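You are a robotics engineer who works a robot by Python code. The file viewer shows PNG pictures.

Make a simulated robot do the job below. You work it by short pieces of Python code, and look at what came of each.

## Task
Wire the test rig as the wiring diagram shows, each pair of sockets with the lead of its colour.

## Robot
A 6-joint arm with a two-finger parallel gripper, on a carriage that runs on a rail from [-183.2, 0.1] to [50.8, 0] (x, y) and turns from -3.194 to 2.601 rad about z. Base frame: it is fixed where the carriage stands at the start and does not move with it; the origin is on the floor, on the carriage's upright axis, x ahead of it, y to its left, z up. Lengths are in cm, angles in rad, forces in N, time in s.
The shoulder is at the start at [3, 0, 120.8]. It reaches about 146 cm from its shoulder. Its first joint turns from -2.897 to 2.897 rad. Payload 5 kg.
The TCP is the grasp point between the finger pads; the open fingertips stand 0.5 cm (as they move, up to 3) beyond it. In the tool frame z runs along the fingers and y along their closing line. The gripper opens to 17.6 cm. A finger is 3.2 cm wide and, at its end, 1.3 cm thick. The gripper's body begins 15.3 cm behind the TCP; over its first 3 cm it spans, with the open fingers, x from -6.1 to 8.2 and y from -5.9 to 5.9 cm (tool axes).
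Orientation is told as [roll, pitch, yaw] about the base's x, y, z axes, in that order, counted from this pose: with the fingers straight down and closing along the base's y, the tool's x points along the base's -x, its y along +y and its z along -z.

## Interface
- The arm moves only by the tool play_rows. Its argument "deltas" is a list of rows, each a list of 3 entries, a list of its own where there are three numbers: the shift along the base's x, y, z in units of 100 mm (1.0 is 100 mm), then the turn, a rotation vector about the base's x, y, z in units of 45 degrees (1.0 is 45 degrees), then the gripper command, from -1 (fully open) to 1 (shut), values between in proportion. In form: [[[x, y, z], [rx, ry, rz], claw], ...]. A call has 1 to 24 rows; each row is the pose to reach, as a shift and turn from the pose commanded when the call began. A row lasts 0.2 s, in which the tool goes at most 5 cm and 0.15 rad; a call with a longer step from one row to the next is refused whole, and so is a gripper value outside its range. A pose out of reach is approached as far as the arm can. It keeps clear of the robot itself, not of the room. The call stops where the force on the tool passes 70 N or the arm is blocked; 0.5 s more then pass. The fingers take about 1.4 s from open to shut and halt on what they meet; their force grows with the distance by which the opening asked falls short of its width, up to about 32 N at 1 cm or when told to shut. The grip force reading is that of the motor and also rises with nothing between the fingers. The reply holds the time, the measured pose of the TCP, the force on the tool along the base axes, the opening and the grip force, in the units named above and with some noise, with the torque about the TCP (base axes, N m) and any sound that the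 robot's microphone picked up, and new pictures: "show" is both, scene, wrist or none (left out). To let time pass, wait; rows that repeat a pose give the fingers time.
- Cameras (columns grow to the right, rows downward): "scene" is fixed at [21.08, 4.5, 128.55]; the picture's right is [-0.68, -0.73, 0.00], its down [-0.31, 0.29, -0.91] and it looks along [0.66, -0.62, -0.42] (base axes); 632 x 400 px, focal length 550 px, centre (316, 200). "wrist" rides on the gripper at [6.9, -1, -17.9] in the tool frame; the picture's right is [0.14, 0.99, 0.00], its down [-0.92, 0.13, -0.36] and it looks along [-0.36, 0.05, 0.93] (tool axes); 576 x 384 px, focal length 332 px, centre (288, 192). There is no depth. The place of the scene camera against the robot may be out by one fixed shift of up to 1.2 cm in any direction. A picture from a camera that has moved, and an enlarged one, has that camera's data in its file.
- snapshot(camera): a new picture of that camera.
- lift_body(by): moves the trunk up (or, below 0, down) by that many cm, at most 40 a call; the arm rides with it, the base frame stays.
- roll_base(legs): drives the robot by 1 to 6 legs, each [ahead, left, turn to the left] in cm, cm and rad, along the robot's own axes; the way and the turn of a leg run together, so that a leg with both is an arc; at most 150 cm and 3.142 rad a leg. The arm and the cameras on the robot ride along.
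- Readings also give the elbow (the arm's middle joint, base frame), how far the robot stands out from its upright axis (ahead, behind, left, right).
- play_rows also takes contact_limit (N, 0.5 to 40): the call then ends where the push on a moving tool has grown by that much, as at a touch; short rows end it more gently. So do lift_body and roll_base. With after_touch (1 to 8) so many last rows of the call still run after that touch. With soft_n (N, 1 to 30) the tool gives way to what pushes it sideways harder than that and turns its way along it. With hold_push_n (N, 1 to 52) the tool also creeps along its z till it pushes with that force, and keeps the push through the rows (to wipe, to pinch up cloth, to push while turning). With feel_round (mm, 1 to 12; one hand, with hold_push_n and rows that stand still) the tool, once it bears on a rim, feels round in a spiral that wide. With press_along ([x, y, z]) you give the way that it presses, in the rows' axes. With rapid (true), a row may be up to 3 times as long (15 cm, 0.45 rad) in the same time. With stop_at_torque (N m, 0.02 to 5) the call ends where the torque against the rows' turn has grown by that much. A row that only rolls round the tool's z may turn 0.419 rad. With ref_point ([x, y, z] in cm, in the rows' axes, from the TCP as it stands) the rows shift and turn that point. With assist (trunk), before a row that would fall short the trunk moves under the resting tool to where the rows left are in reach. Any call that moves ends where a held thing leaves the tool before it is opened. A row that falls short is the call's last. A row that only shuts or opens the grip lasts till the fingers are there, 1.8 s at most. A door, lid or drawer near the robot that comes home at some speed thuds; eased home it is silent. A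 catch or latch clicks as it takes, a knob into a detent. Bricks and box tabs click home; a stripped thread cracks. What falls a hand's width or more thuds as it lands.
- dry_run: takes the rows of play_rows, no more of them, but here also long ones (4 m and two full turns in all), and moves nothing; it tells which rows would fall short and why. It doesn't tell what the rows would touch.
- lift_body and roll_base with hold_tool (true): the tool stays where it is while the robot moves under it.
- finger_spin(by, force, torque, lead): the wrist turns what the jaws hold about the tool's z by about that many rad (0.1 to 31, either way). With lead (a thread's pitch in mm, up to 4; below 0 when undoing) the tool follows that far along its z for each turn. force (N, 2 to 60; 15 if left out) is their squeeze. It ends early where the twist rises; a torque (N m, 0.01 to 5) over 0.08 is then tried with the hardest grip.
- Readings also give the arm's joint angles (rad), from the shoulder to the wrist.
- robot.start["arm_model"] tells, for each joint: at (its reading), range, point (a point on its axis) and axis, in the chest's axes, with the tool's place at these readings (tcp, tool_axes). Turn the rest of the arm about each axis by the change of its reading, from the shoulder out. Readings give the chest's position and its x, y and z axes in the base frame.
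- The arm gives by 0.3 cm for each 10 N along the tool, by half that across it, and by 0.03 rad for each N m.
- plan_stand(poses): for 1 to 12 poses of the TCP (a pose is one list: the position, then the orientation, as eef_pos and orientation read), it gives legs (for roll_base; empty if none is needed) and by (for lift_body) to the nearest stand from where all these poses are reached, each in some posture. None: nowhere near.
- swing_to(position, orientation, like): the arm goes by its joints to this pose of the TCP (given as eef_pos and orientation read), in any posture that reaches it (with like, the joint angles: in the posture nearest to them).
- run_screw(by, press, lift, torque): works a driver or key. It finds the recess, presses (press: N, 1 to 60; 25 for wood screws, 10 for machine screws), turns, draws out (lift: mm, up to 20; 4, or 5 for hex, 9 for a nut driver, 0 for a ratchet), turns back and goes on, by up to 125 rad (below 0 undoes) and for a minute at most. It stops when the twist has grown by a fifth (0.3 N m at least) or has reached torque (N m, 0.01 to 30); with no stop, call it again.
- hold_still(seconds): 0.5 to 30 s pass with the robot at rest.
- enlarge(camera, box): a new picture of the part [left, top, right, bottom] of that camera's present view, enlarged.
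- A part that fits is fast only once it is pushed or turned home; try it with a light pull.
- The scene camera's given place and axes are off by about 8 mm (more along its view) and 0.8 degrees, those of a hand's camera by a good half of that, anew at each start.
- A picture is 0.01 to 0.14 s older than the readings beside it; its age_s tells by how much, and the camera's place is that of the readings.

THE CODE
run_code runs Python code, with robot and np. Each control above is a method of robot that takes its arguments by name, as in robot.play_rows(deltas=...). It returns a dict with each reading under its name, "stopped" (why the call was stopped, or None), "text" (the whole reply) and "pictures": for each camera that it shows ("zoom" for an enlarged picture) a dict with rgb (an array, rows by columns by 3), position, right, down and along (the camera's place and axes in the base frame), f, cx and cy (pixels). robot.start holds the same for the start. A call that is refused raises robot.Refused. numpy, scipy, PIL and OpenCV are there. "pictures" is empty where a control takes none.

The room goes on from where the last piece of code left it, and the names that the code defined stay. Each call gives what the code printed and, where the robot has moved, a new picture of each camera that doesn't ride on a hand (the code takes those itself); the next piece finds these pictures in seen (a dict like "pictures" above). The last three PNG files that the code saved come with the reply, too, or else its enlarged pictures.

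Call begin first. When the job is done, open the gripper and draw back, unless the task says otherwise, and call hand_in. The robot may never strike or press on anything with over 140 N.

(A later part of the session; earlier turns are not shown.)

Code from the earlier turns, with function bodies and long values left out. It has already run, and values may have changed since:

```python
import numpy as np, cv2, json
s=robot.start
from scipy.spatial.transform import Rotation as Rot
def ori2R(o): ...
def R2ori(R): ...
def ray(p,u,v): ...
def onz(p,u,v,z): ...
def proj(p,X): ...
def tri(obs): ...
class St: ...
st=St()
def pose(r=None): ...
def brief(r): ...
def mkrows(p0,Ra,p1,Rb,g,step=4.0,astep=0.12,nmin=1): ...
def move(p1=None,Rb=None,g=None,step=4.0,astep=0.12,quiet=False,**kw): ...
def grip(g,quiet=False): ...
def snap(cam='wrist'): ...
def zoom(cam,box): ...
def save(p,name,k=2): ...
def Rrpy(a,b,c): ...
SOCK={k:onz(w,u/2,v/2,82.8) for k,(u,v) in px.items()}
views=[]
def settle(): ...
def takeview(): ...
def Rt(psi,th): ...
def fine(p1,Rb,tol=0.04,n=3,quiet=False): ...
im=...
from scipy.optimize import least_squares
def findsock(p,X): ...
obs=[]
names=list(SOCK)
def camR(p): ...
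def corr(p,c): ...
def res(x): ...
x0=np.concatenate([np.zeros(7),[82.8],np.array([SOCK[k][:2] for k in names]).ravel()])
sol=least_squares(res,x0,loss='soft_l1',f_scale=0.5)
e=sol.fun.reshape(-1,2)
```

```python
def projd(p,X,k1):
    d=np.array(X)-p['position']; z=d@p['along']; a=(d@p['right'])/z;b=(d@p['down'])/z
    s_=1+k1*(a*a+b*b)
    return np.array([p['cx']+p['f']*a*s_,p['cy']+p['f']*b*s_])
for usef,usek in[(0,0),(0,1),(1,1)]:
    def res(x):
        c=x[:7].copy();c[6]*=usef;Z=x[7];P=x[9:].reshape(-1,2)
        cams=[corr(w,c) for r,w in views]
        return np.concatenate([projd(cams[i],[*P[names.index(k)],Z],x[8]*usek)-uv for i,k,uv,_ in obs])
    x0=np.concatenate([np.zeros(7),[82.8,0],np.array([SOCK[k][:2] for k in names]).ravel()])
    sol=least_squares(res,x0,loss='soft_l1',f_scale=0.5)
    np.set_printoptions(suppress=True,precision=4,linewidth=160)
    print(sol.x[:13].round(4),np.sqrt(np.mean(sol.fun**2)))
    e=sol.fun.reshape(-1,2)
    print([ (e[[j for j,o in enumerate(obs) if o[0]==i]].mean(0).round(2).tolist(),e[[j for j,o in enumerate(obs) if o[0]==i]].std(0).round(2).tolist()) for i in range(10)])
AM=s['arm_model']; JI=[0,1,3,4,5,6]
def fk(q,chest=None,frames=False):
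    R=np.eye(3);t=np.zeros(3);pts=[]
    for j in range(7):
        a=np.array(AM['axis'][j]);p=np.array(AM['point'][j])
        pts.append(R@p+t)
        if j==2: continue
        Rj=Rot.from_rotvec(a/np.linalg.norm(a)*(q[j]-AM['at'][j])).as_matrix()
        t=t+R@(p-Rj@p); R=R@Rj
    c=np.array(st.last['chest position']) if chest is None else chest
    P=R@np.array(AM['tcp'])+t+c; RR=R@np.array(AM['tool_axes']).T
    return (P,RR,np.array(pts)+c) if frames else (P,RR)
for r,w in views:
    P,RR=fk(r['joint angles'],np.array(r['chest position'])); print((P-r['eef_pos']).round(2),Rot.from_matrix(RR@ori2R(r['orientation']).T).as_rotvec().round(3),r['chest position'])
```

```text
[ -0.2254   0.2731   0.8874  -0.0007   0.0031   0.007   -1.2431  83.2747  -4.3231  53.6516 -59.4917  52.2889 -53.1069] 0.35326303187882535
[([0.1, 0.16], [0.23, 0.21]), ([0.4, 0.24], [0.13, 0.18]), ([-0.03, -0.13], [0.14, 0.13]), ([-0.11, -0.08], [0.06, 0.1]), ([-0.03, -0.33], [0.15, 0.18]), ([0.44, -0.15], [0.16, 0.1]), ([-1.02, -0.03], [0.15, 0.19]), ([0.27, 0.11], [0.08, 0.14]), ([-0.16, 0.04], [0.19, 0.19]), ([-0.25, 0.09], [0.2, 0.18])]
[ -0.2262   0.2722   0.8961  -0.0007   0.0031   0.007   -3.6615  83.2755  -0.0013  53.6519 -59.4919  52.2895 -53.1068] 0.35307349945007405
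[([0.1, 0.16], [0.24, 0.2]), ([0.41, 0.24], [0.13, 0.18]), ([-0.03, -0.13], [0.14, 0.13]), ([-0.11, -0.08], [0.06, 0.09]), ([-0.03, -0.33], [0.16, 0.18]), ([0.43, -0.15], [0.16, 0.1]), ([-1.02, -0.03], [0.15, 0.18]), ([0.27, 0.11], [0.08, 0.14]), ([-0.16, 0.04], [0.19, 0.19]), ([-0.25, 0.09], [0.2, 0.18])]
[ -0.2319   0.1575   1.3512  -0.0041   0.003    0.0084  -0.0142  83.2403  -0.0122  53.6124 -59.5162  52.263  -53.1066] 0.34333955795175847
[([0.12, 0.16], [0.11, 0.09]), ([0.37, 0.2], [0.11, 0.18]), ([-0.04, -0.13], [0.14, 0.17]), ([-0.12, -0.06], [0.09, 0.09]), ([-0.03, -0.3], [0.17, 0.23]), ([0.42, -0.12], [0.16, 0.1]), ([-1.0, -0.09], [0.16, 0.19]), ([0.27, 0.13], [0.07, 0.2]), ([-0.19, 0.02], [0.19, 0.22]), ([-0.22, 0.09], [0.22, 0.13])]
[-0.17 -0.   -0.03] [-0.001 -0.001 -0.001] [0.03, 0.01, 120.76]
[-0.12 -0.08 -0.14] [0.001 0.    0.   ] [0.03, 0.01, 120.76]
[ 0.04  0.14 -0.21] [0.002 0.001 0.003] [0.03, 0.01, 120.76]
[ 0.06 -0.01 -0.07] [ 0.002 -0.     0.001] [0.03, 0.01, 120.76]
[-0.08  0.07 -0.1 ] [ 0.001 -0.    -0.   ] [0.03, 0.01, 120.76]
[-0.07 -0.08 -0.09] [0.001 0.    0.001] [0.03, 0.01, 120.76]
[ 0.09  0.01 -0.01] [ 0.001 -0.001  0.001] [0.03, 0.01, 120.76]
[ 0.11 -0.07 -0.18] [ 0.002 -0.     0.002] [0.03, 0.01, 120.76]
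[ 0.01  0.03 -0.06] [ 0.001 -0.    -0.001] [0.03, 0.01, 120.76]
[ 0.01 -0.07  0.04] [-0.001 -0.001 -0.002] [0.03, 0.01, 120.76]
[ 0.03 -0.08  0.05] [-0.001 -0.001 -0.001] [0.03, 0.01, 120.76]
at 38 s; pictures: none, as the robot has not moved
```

```python
def res(x):
    c=x[:6];Z=x[6];P=x[7:].reshape(-1,2)
    cams=[corr(w,c) for r,w in views]
    return np.concatenate([proj(cams[i],[*P[names.index(k)],Z])-uv for i,k,uv,_ in obs])
sol=least_squares(res,np.concatenate([np.zeros(6),[82.8],np.array([SOCK[k][:2] for k in names]).ravel()]),loss='soft_l1',f_scale=0.5)
CW=sol.x[:6]; ZP=sol.x[6]
SOCK={k:np.array([*v,ZP]) for k,v in zip(names,sol.x[7:].reshape(-1,2))}
LIM=np.array(AM['range'])
def ik(P,R,q0):
    q=np.array(q0,float)
    for it in range(60):
        p,r_,pts=fk(q,frames=True)
        e=np.concatenate([(P-p)/30,Rot.from_matrix(R@r_.T).as_rotvec()])
        if np.linalg.norm(e)<1e-5: break
        J=[]
        for j in JI:
            q2=q.copy();q2[j]+=1e-5;p2,r2=fk(q2)
            J.append(np.concatenate([(p2-p)/30,Rot.from_matrix(r2@r_.T).as_rotvec()])/1e-5)
        J=np.array(J).T
        dq=J.T@np.linalg.solve(J@J.T+1e-6*np.eye(6),e)
        m=np.abs(dq).max()
        if m>0.4: dq*=0.4/m
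        q[JI]+=dq
    return q,np.linalg.norm(e)<1e-3
wrap=lambda a:(a+np.pi)%(2*np.pi)-np.pi
def ikall(P,R):
    q,ok=ik(np.array(P,float),R,[0.6,0.65,0,2.0,0.3,0.7,0])
    if not ok: q,ok=ik(np.array(P,float),R,st.last['joint angles'])
    if not ok: return []
    q=wrap(q);q2=q.copy();q2[4]+=np.pi;q2[5]*=-1;q2[6]+=np.pi;q2=wrap(q2)
    return sorted([a for a in(q,q2)],key=lambda a:-a[5])
def margin(q): return min(min(q[j]-LIM[j,0],LIM[j,1]-q[j]) for j in JI)
def playposes(poses,g=None,quiet=False,**kw):
    if g is None: g=st.grip
    st.grip=g
    i=0
    while i<len(poses):
        p0,Ra=pose(); rows=[]
        for P,R in poses[i:i+24]:
            rv=Rot.from_matrix(R@Ra.T).as_rotvec()
            if np.linalg.norm(rv)>2.9: break
            rows.append([list((P-p0)/10),list(rv/(np.pi/4)),g])
        r=robot.play_rows(deltas=rows,**kw); st.last=r; i+=len(rows)
        if r['stopped']: break
        if i<len(poses):
            settle()
            if np.linalg.norm(pose()[0]-poses[i-1][0])>1.0: print('FELL SHORT'); break
    if not quiet or r['stopped']: print(brief(r),r['joint angles'])
    return r
def jposes(P1,R1,q1=None,step=3.0,astep=0.1):
    q0=np.array(st.last['joint angles']);p0,Ra=pose();P1=np.array(P1,float)
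    if q1 is None:
        c=[q for q in ikall(P1,R1) if margin(q)>0.03]
        assert c,('no ik',ikall(P1,R1))
        q1=min(c,key=lambda q:np.abs(q-q0).sum())
    N=200;dense=[]
    for t in np.linspace(0,1,N+1):
        dense.append((p0+(P1-p0)*t,fk(q0+(q1-q0)*t)[1]))
    dense[-1]=(P1,R1)
    out=[];lp,lR=p0,Ra
    for i in range(1,N+1):
        if i==N or np.linalg.norm(dense[i+1][0]-lp)>step or Rot.from_matrix(dense[i+1][1]@lR.T).magnitude()>astep:
            out.append(dense[i]);lp,lR=dense[i]
    return out,q1
def jmove(P1,R1,q1=None,quiet=False,**kw):
    out,q1=jposes(P1,R1,q1)
    r=playposes(out,quiet=True,**kw); settle()
    if not quiet: print(brief(st.last),st.last['joint angles'])
    return r
def wsnap(): return corr(snap(),CW)
def wzoom(box): return corr(zoom('wrist',box),CW)
print(ikall([84,-58,82],Rt(-90,55)),ikall([62,-50,88],Rt(90,-35)))
jmove([62,-42,104],Rt(180,0))
# scene calibration from sockets
Z=zoom('scene',[270,205,520,363]); save(Z,'z1.png')
ob=[]
for k,X in SOCK.items():
    b=findsock(Z,X)
    if b: ob.append((k,b[1]))
print(len(ob))
jmove([86,-46,96],Rt(-90,20))
w=wsnap(); save(w,'w.png')
```

```text
[array([ 0.3628,  1.1803,  0.    ,  1.5037, -1.5805,  0.8723, -0.5696]), array([ 0.3628,  1.1803,  0.    ,  1.5037,  1.5611, -0.8723,  2.572 ])] [array([ 0.4828,  0.8515,  0.    ,  2.0679, -1.7253,  0.54  ,  2.7521]), array([ 0.4828,  0.8515,  0.    ,  2.0679,  1.4163, -0.54  , -0.3895])]
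pos [62.03, -42.03, 104.04] ori [0.0, 0.001, -0.004] F [-0.1, 0.5, -0.4] T [-0.01, 0.01, 0.01] w 17.59 gf 0.0 stop None [0.618, 0.599, 0.0, 1.89, -0.002, 0.653, -0.614]
20
pos [85.9, -46.0, 96.04] ori [0.003, 0.352, 1.568] F [0.1, 0.5, -0.3] T [0.0, 0.02, 0.01] w 17.59 gf 0.1 stop None [0.394, 0.901, 0.0, 1.464, -0.515, 0.707, -1.578]
at 46 s; pictures: scene, z1.png, w.png
```

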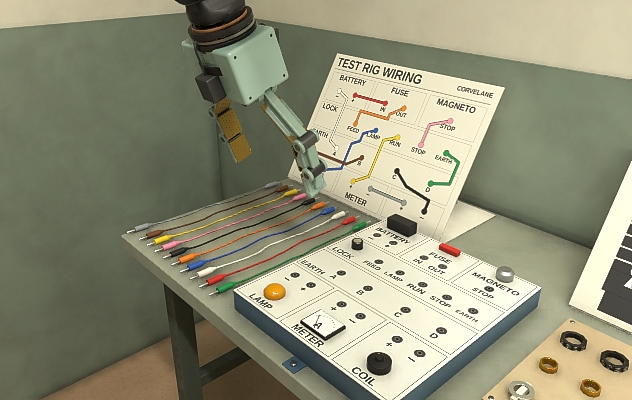

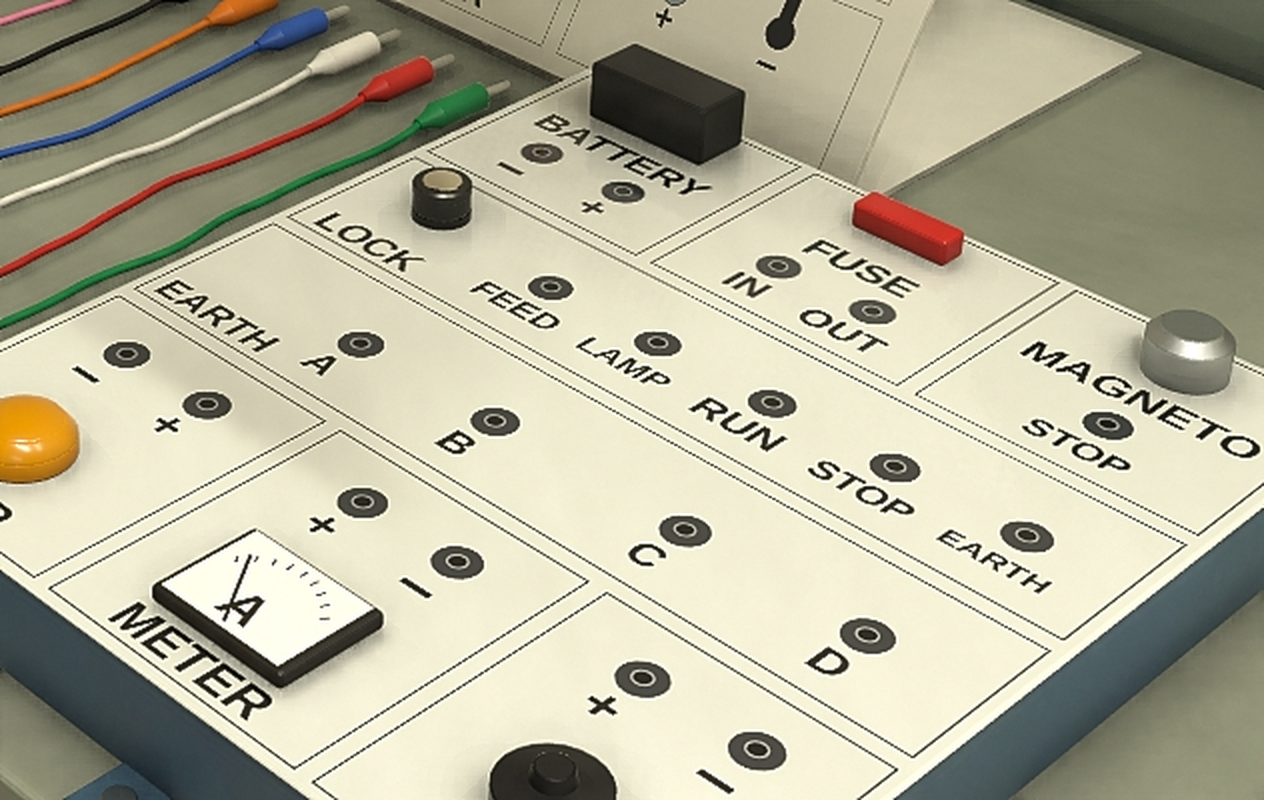

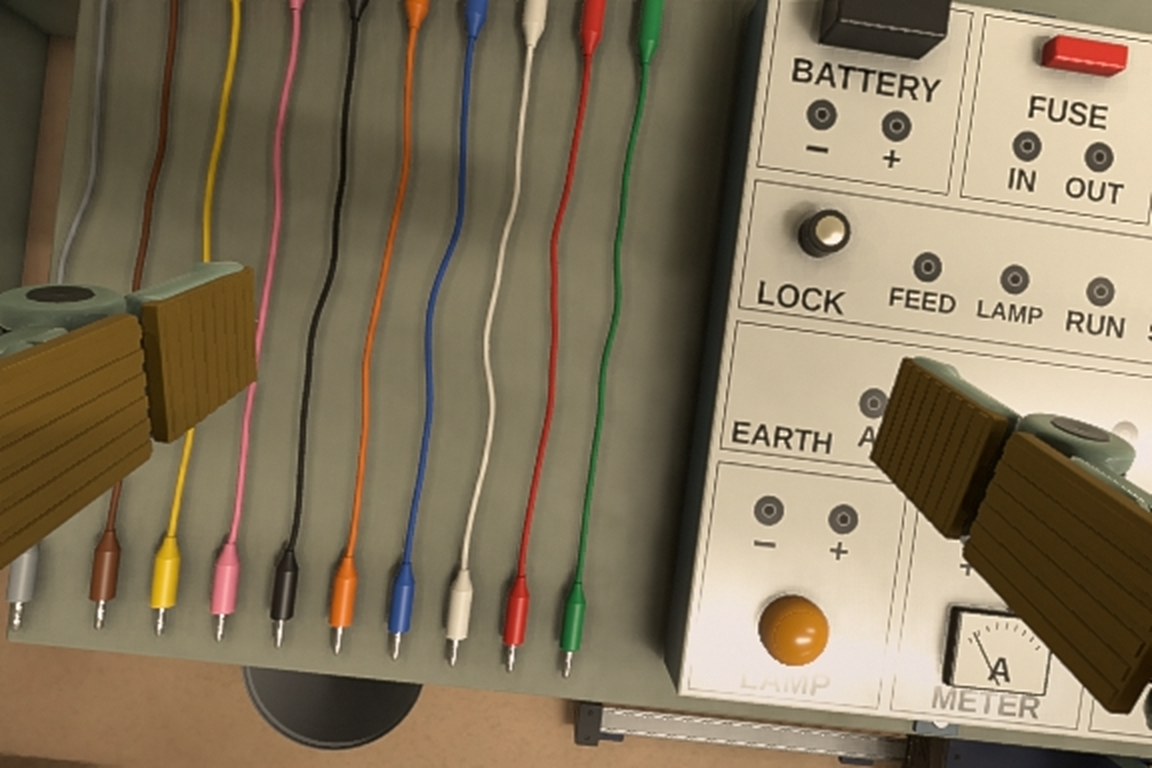

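```python
def ress(c): 
    q=corr(Z,c); return np.concatenate([proj(q,SOCK[k])-uv for k,uv in ob]+[c[:3]*0.05])
ss=least_squares(ress,np.zeros(6)); CS=ss.x; print(CS,np.sqrt(np.mean(ss.fun**2)))
def ssnap(): return corr(snap('scene'),CS)
def szoom(box): return corr(zoom('scene',box),CS)
SC=ssnap()
def sz(X,half=52.7):
    u,v=proj(SC,X); hh=half*400/632
    u=np.clip(u,half,632-half);v=np.clip(v,hh,400-hh)
    return szoom([u-half,v-hh,u+half,v+hh])
def wz(X,half=72):
    w=wsnap();u,v=proj(w,X); hh=half*384/576
    u=np.clip(u,half,576-half);v=np.clip(v,hh,384-hh)
    return wzoom([u-half,v-hh,u+half,v+hh])
Wa=w
jmove([88,-55,88],Rt(-90,45))
Wb=wsnap(); save(Wb,'w.png')
Zb=wz([86,-62,79.5]); save(Zb,'z1.png')
Sb=sz([86,-62,79.5]); save(Sb,'z2.png')
```

```text
[-1.1851 -1.0015 -0.8019 -0.0053  0.0038 -0.0031] 0.09821419369972254
pos [88.09, -54.93, 87.92] ori [-0.004, 0.782, 1.576] F [-0.2, -0.3, 0.3] T [-0.03, 0.0, 0.03] w 17.59 gf 0.0 stop None [0.356, 1.084, 0.0, 1.44, -1.269, 0.763, -0.899]
at 48 s; pictures: scene, w.png, z1.png, z2.png
```

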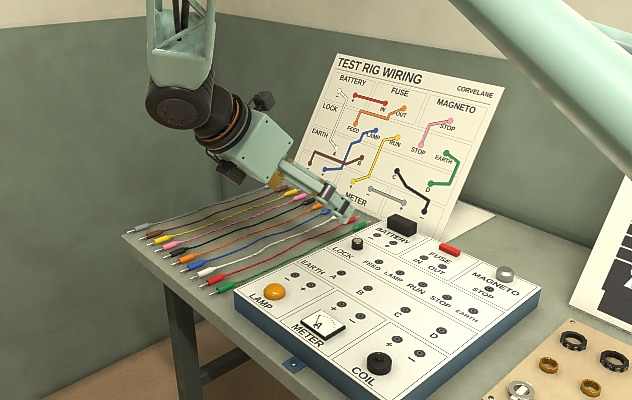

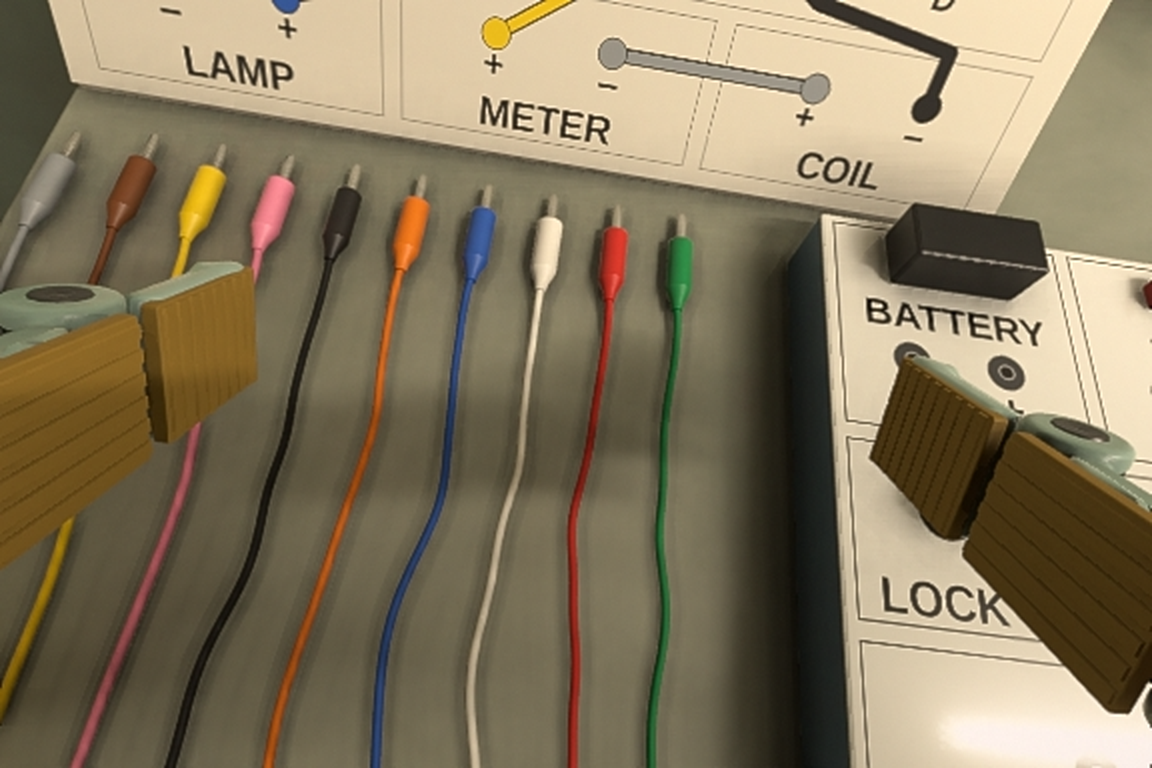

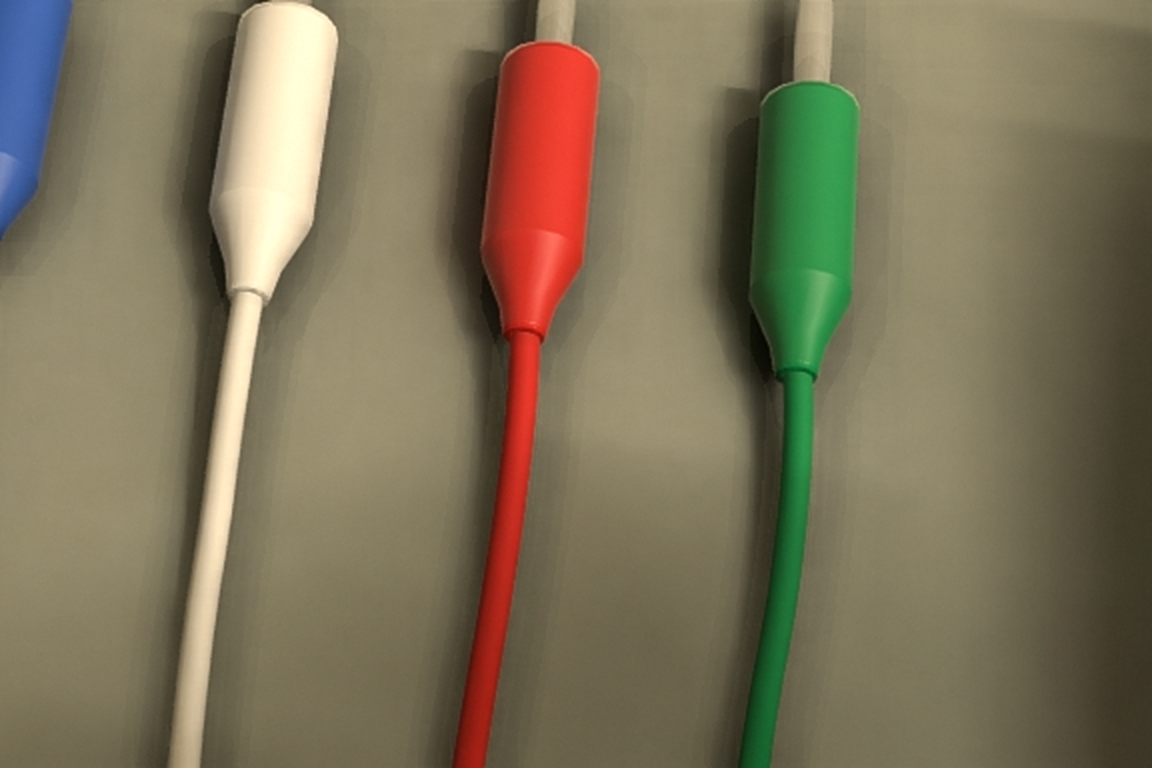

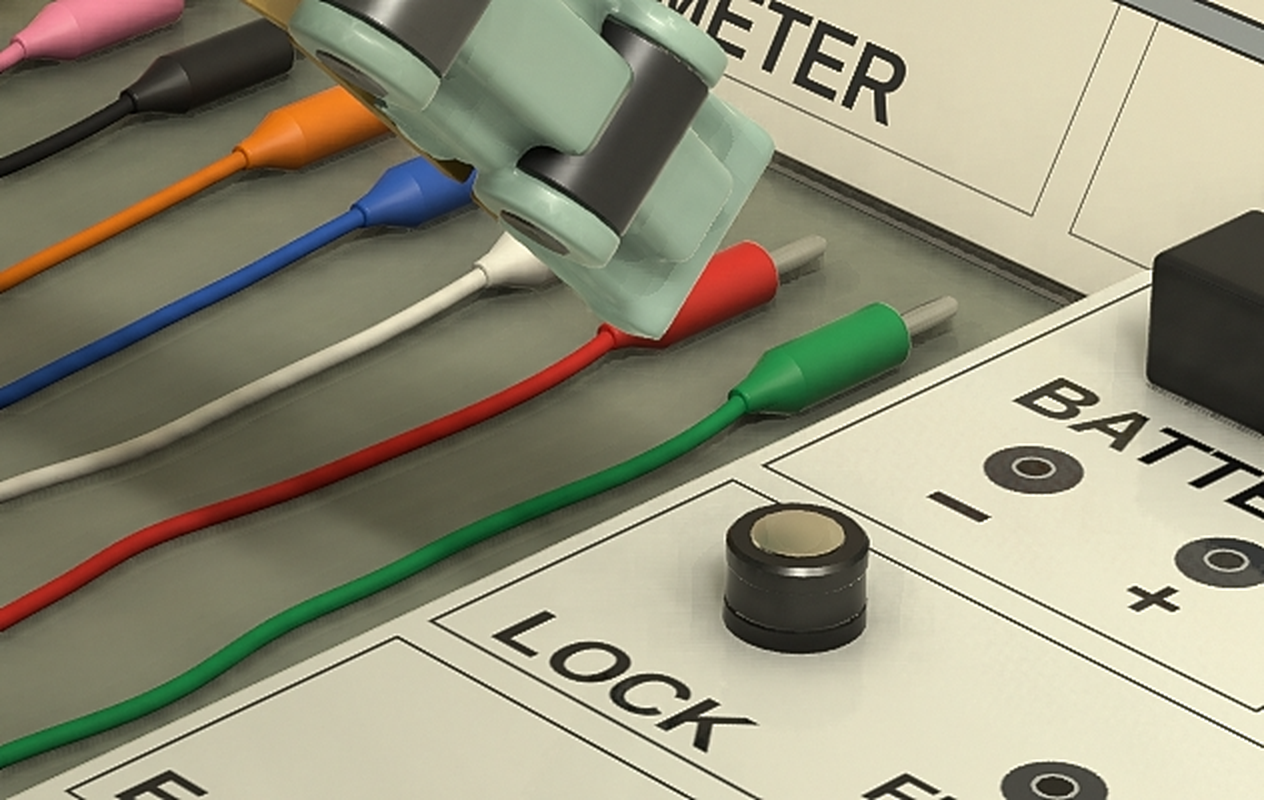

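```python
print('rear',tri([(Zb,797/2,373/2),(Sb,740/2,403/2)]))
print('rear red',tri([(Zb,524/2,335/2),(Sb,607/2,337/2)]))
print('tip',tri([(Wb,682/2,214/2),(Sb,957/2,302/2)]))
print('tip red',tri([(Wb,619/2,204/2),(Sb,826/2,241/2)]))
print('front',tri([(Zb,810/2,105/2),(Sb,893/2,333/2)]))
print('shoulder',tri([(Zb,800/2,292/2),(Sb,782/2,382/2)]))
zt=tri([(Zb,797/2,373/2),(Sb,740/2,403/2)])[0][2]
print(np.linalg.norm(onz(Zb,751/2,288/2,zt)-onz(Zb,852/2,296/2,zt)),np.linalg.norm(onz(Zb,795/2,50/2,zt)-onz(Zb,831/2,50/2,zt)))
for nm,(u,v),(u2,v2),(u3,v3) in [('green',(682,214),(678,308),(566,677)),('red',(619,204),(610,298),(510,671)),('white',(554,194),(540,289),(453,666)),('blue',(488,184),(472,279),(396,660)),('orange',(424,174),(401,269),(338,654)),('black',(357,164),(330,258),(279,648)),('pink',(292,154),(257,249),(220,641)),('yellow',(224,144),(186,238),(161,635)),('brown',(155,134),(112,227),(100,628)),('grey',(79,131),(24,225),(17,629))]:
    print(nm,onz(Wb,u/2,v/2,zt).round(2),onz(Wb,u2/2,v2/2,zt).round(2),onz(Wa,u3/2,v3/2,zt).round(2))
jmove([70,-42,96],Rt(-90,45))
for g in(0.7,0.75,0.8):
    grip(g);settle();print(g,st.last['gripper_width'])
Wc=wzoom([216,110,360,206]); save(Wc,'z1.png')
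Sc=sz(pose()[0],half=60); save(Sc,'z2.png')
save(wsnap(),'w.png')
```

```text
rear (array([ 83.7371, -62.0488,  80.3108]), [array([ 0.6, -1.1]), array([-0.7,  0.4])])
rear red (array([ 86.683 , -62.0459,  80.3396]), [array([ 0.7, -1.3]), array([-0.8,  0.4])])
tip (array([ 83.7065, -67.1186,  80.3241]), [array([ 0.2, -0.3]), array([-0.7,  0.6])])
tip red (array([ 86.63  , -67.1571,  80.3312]), [array([ 0.1, -0.2]), array([-0.5,  0.4])])
front (array([ 83.7047, -65.5577,  80.2993]), [array([ 1.1, -2.1]), array([-1.2,  0.9])])
shoulder (array([ 83.7505, -63.0392,  80.3276]), [array([ 0.3, -0.7]), array([-0.4,  0.2])])
1.1099007642075884 0.4171837078232964
green [ 83.72 -67.09  80.31] [ 83.72 -62.12  80.31] [ 84.04 -30.33  80.31]
red [ 86.64 -67.15  80.31] [ 86.66 -62.15  80.31] [ 86.94 -30.36  80.31]
white [ 89.62 -67.19  80.31] [ 89.65 -62.13  80.31] [ 89.86 -30.34  80.31]
blue [ 92.63 -67.22  80.31] [ 92.53 -62.16  80.31] [ 92.75 -30.37  80.31]
orange [ 95.52 -67.26  80.31] [ 95.51 -62.18  80.31] [ 95.67 -30.39  80.31]
black [ 98.51 -67.29  80.31] [ 98.47 -62.25  80.31] [ 98.61 -30.41  80.31]
pink [101.4  -67.32  80.31] [101.46 -62.2   80.31] [101.52 -30.48  80.31]
yellow [104.38 -67.34  80.31] [104.37 -62.26  80.31] [104.41 -30.5   80.31]
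brown [107.38 -67.34  80.31] [107.36 -62.31  80.31] [107.36 -30.56  80.31]
grey [110.48 -66.92  80.31] [110.67 -61.84  80.31] [111.29 -30.11  80.31]
pos [70.05, -42.0, 95.97] ori [0.006, 0.788, 1.575] F [0.8, 0.7, -0.3] T [-0.01, 0.05, -0.02] w 17.59 gf 0.1 stop None [0.269, 0.806, 0.0, 2.002, -1.489, 0.759, -0.483]
pos [70.05, -42.0, 95.97] ori [0.008, 0.788, 1.575] F [0.9, 0.3, 0.5] T [0.02, -0.02, 0.01] w 2.65 gf 0.1 stop None
0.7 2.65
pos [70.05, -42.0, 95.97] ori [0.008, 0.788, 1.575] F [0.0, 0.8, -0.1] T [0.02, 0.01, -0.01] w 2.23 gf 0.0 stop None
0.75 2.23
pos [70.05, -42.01, 95.97] ori [0.008, 0.788, 1.575] F [0.1, -0.2, 0.8] T [0.0, 0.01, 0.01] w 1.73 gf 0.1 stop None
0.8 1.73
at 56 s; pictures: scene, z1.png, z2.png, w.png
```

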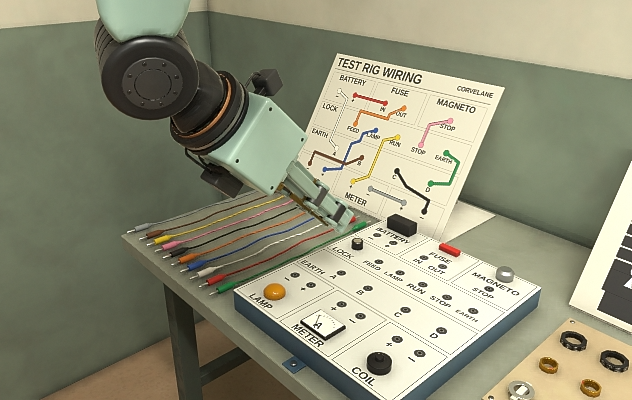

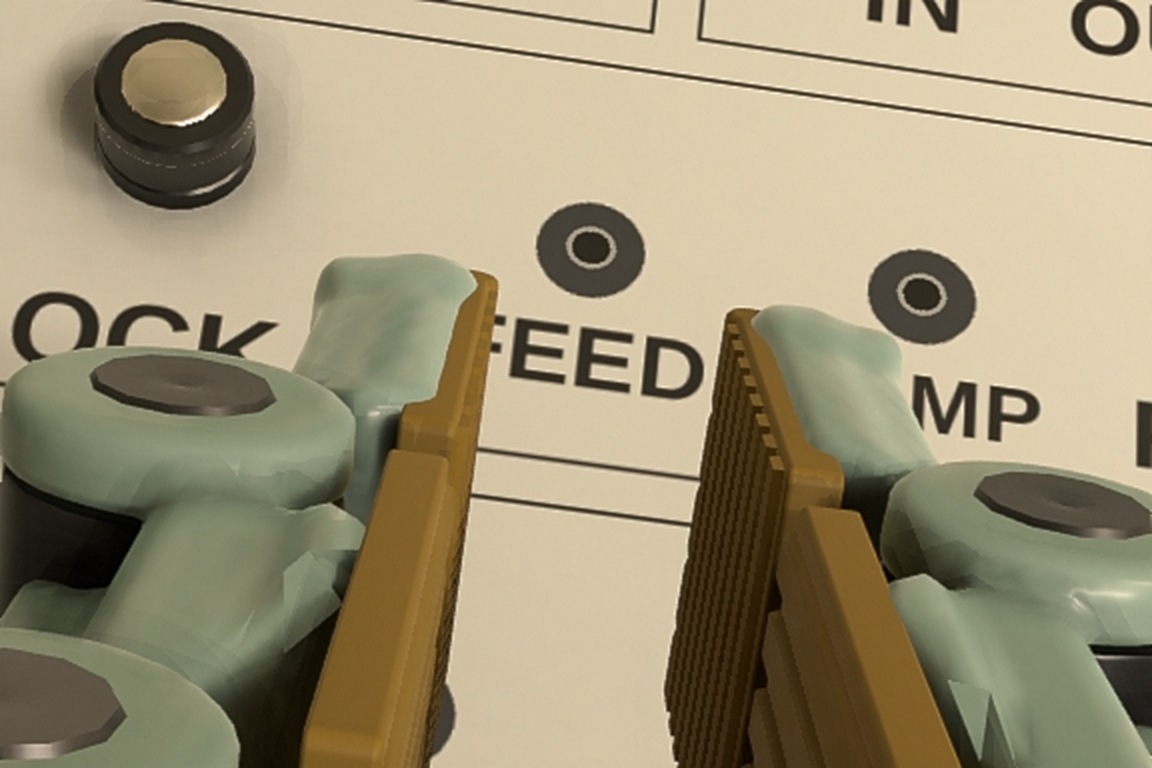

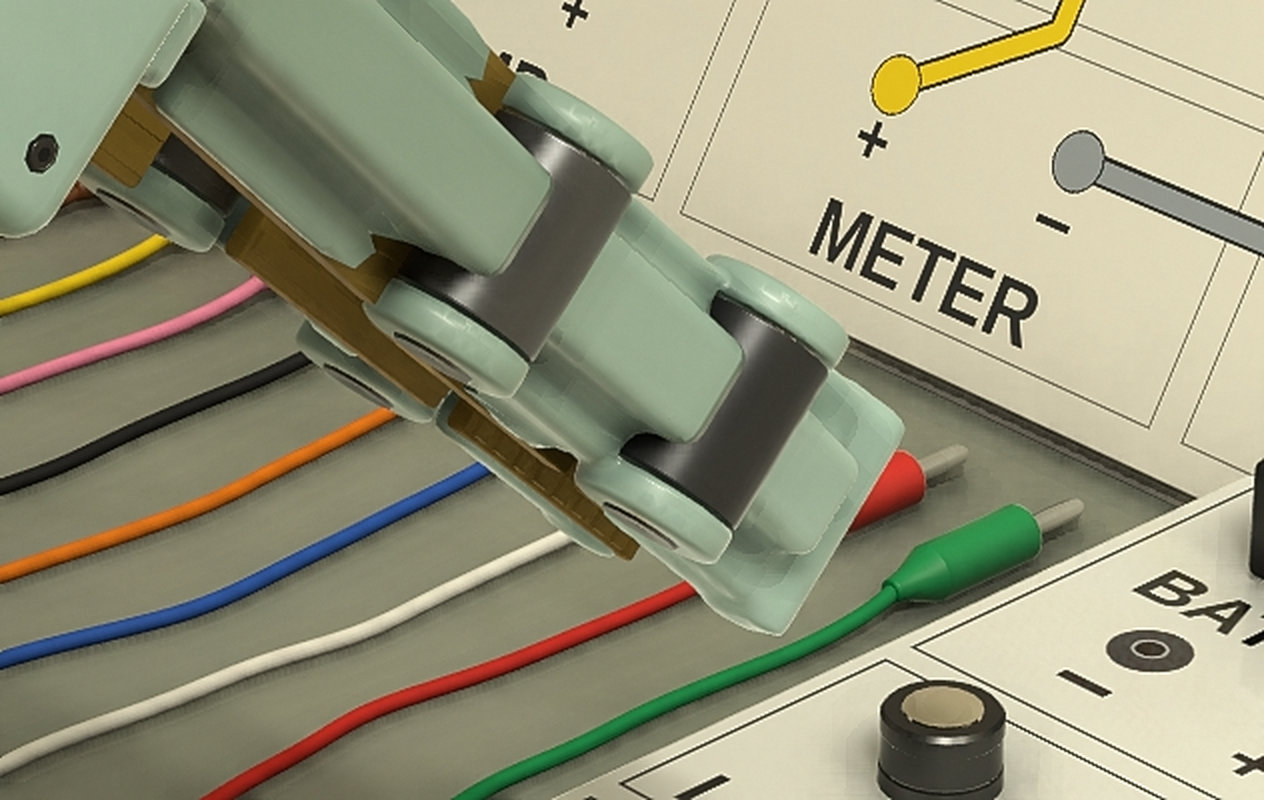

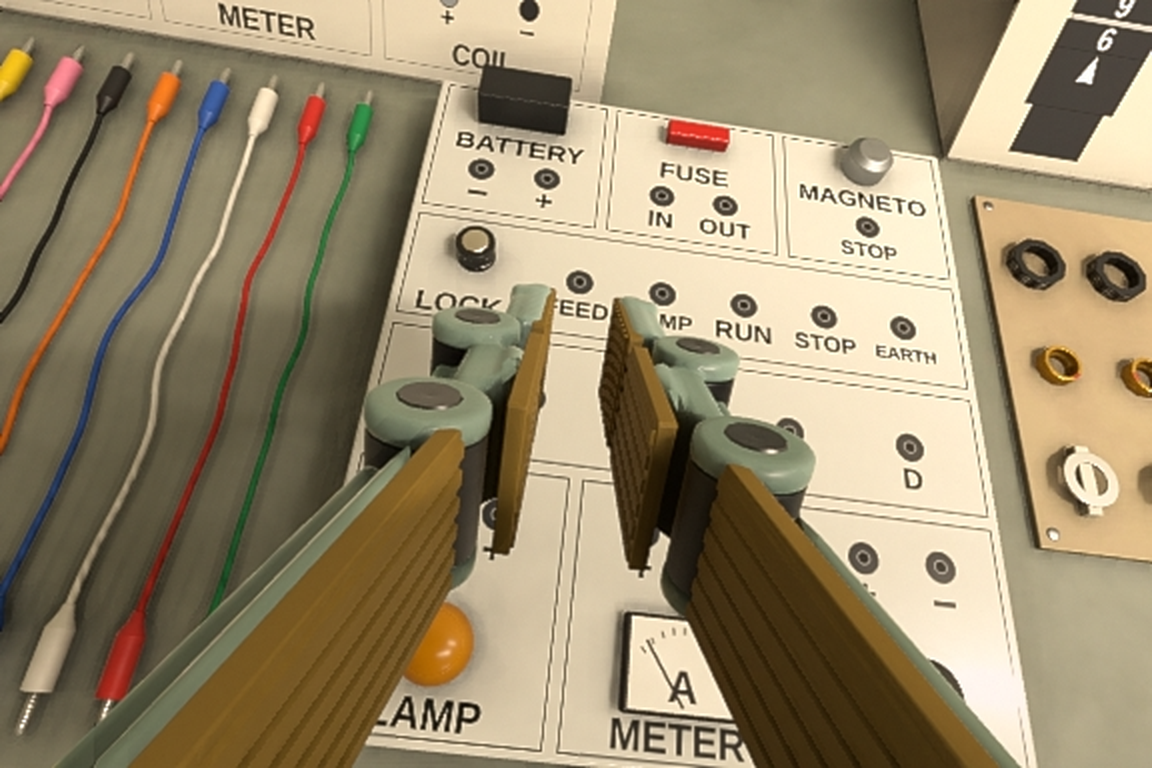

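```python
def ontool(p,u,v,axis,val,r=None):
    P,R=pose(r);o,d=ray(p,u,v);o=R.T@(o-P);d=R.T@d
    return o+d*(val-o[axis])/d[axis]
print('far pad corner',ontool(Sc,632/2,559/2,1,-0.865))
print('near outer',ontool(Sc,778/2,636/2,1,2.1),ontool(Sc,905/2,425/2,1,2.1))
print('wrist +x corners',ontool(Wc,497/2,275/2,0,1.55),ontool(Wc,727/2,309/2,0,1.55))
print('wrist pad rear',ontool(Wc,782/2,470/2,0,1.55), 'outer',ontool(Wc,320/2,265/2,0,1.55),ontool(Wc,900/2,345/2,0,1.55))
print('-x corner',ontool(Wc,700/2,450/2,0,-1.55))
print('knuckle',ontool(Sc,650/2,525/2,1,1.9),ontool(Sc,432/2,353/2,1,2.7))
print('box',ontool(ssnap(),222,195,1,1.5),ontool(ssnap(),238,188,1,1.5),ontool(ssnap(),202,172,1,1.5),ontool(ssnap(),281,75,1,1))
P,R=pose(); print('cam',R.T@(wsnap()['position']-P))
```

```text
far pad corner [-1.51   -0.865   2.7359]
near outer [-1.5962  2.1     2.5394] [1.6772 2.1    2.5539]
wrist +x corners [ 1.55   -1.044   3.3707] [1.55   0.7621 3.2403]
wrist pad rear [ 1.55    0.8648 -0.9523] outer [ 1.55   -2.3914  2.9343] [1.55   2.076  2.7994]
-x corner [-1.55    1.3518  9.9213]
knuckle [-1.4792  1.9    -0.6624] [-1.6543  2.7    -6.7737]
box [ -6.4846   1.5    -18.565 ] [ -4.8298   1.5    -17.1737] [ -5.6813   1.5    -22.4818] [  8.2901   1.     -20.2902]
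cam [  6.2799  -1.174  -17.0066]
at 56 s; pictures: none, as the robot has not moved
```

```python
C1=np.array([-1.55,-0.13,2.74]); C2=np.array([1.6,-0.13,2.74])
def tcp_for(pt_tool,X,R): return np.array(X,float)-R@pt_tool
def world(pt_tool,r=None):
    P,R=pose(r); return P+R@pt_tool
def rel(d,n=None,step=0.5,g=None,**kw):
    if g is None: g=st.grip
    st.grip=g
    d=np.array(d,float); n=n or int(max(1,np.ceil(np.linalg.norm(d)/step)))
    r=robot.play_rows(deltas=[[list(d*i/n/10),[0,0,0],g] for i in range(1,n+1)],**kw); st.last=r; return r
R=Rt(-90,60)
jmove(tcp_for(C1,[62.3,-50,ZP+6],R),R)
move(tcp_for(C1,[62.3,-50,ZP+1.0],R),R,step=2); fine(tcp_for(C1,[62.3,-50,ZP+1.0],R),R)
r=rel([0,0,-1.5],n=20,contact_limit=2.5); print(r['text']); print(world(C1),ZP)
r=robot.hold_still(seconds=1); st.last=r; print(r['mean force'],world(C1))
save(sz(world(C1)),'z1.png')
rel([0,0,1],n=2); r=robot.hold_still(seconds=1); st.last=r; print(r['mean force'],world(C1))
```

```text
pos [62.12, -48.39, 91.87] ori [-0.008, 1.043, 1.56] F [-0.4, 0.5, 0.3] T [-0.01, 0.01, -0.01] w 1.73 gf 0.1 stop None [0.319, 0.941, 0.0, 2.143, -1.859, 1.028, -0.058]
pos [62.15, -48.51, 87.21] ori [0.009, 1.054, 1.581] F [1.2, 0.6, 0.0] T [0.01, -0.01, -0.07] w 1.73 gf 0.0 stop None
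pos [62.15, -48.44, 86.96] ori [-0.016, 1.05, 1.559] F [0.0, 0.3, -0.4] T [0.01, -0.01, -0.02] w 1.73 gf 0.1 stop None
time_s: 64.7
eef_pos: [62.21, -48.35, 86.33]
orientation: [-0.016, 1.05, 1.561]
wrist_force: [-0.6, -0.9, 0.0]
ft_torque: [0.01, -0.01, 0.04]
gripper_width: 1.73
grasp_force: 0.1
joint angles: [0.319, 1.035, 0.0, 2.121, -1.908, 1.056, 0.026]
elbow: [58.03, -18.27, 150.33]
joints allow a turn about the tool's z of: [2.967, -2.967]
trunk travel left (down, up): [-17.5, 17.5]
robot x, y, heading: [0.23, -0.14, -0.0]
stands out: [73.8, 206.2, 36.0, 51.7]
chest position: [0.03, 0.01, 120.76]
chest axes: [[1.0, 0.0, 0.0], [0.0, 1.0, 0.0], [0.0, 0.0, 1.0]]
stopped in row 10: the force on the tool changed by as much as was asked; the commanded pose now lies on the row's line, as far along as the tool got
[ 62.3681 -49.955   83.6234] 83.27465575807571
[0.05, 0.05, 0.61] [ 62.3649 -49.9553  83.6234]
[-0.1, -0.09, -0.08] [ 62.0876 -49.9652  84.6334]
at 68 s; pictures: scene, z1.png
```

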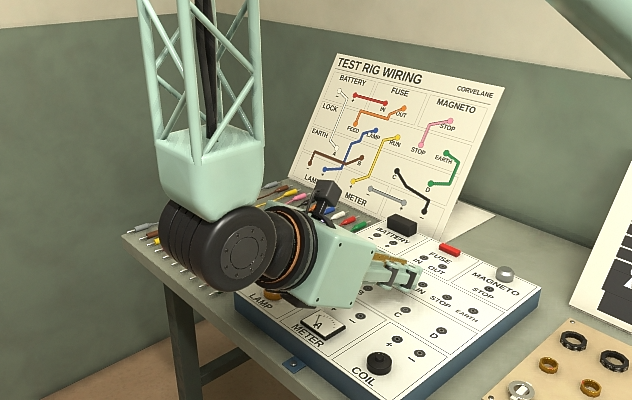

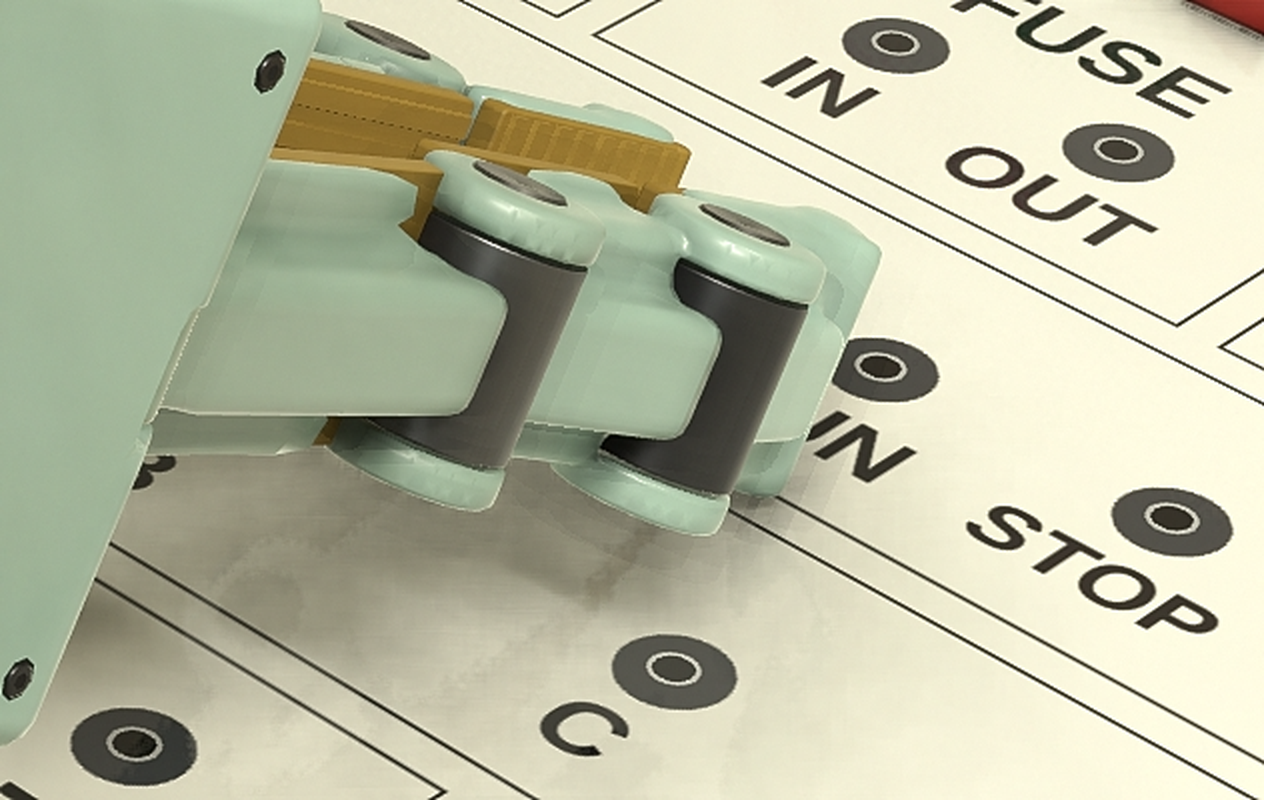

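```python
def hold(t=1.0):
    r=robot.hold_still(seconds=t); st.last=r; return np.array(r['mean force'])
def touchtest(R,X,C):
    jmove(tcp_for(C,[X[0],X[1],ZP+5],R),R,quiet=True)
    move(tcp_for(C,[X[0],X[1],ZP+1.2],R),R,step=1,quiet=True); f0=hold()
    r=rel([0,0,-1.8],n=24,contact_limit=4); f=hold()
    print(r['stopped'] is not None,(f-f0).round(1),world(C).round(2),st.last['eef_pos'],st.last['orientation'],st.last['joint angles'])
    rel([0,0,-0.1],n=1); f=hold(); print('  +0.1',(f-f0).round(1),world(C).round(2))
    z=sz(world(C)); w=wz(world(C))
    rel([0,0,5],n=5); settle(); return z,w
t60=touchtest(Rt(-90,60),[62.3,-50],C1)
jmove([62,-48,95],Rt(-90,0))
t0=touchtest(Rt(-90,0),[62.3,-50],np.array([0,-0.13,2.74]))
q=ikall([62,-48,95],Rt(90,-30)); print(q)
jmove([62,-48,95],Rt(180,0))
jmove([62,-48,95],Rt(90,-30),q1=q[0])
t30=touchtest(Rt(90,-30),[62.3,-50],C2)
save(t0[0],'z1.png');save(t30[0],'z2.png');save(t30[1],'w.png')
```

```text
True [ 0.3 -0.1  0.6] [ 62.33 -49.95  83.65] [62.22, -48.35, 86.36] [0.006, 1.048, 1.566] [0.318, 1.035, 0.0, 2.107, -1.876, 1.047, -0.003]
  +0.1 [-0.2 -0.1  2.9] [ 62.34 -49.95  83.64]
pos [62.16, -47.94, 94.92] ori [-0.002, 0.002, 1.576] F [0.0, 0.3, -0.4] T [-0.01, 0.01, 0.0] w 1.73 gf 0.0 stop None [0.682, 0.742, 0.0, 1.836, 0.0, 0.56, -2.257]
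True [-0.2  0.4  0.4] [ 62.04 -49.89  83.65] [61.91, -49.89, 86.39] [0.0, 0.001, 1.568] [0.702, 0.86, 0.0, 1.815, 0.0, 0.466, -2.269]
  +0.1 [0.1 0.5 2.6] [ 62.05 -49.89  83.65]
[array([ 0.4887,  0.7236,  0.    ,  2.0666, -1.3966,  0.4648,  2.3965]), array([ 0.4887,  0.7236,  0.    ,  2.0666,  1.745 , -0.4648, -0.7451])]
pos [62.0, -48.05, 95.14] ori [0.001, 0.002, 0.001] F [0.5, 0.4, 0.3] T [0.02, 0.0, -0.01] w 1.73 gf 0.1 stop None [0.682, 0.742, 0.0, 1.834, 0.0, 0.569, -0.684]
pos [61.94, -47.83, 94.89] ori [0.002, -0.519, -1.572] F [-0.4, -0.1, 0.5] T [0.05, 0.0, 0.01] w 1.73 gf 0.0 stop None [0.489, 0.724, 0.0, 2.066, -1.393, 0.461, 2.395]
True [ 0.1 -0.   0.1] [ 62.21 -49.88  83.74] [62.36, -49.89, 86.91] [-0.007, -0.527, -1.569] [0.51, 0.855, 0.0, 2.033, -1.606, 0.456, 2.608]
  +0.1 [-0.3 -0.1  2.5] [ 62.22 -49.87  83.73]
at 114 s; pictures: scene, z1.png, z2.png, w.png
```

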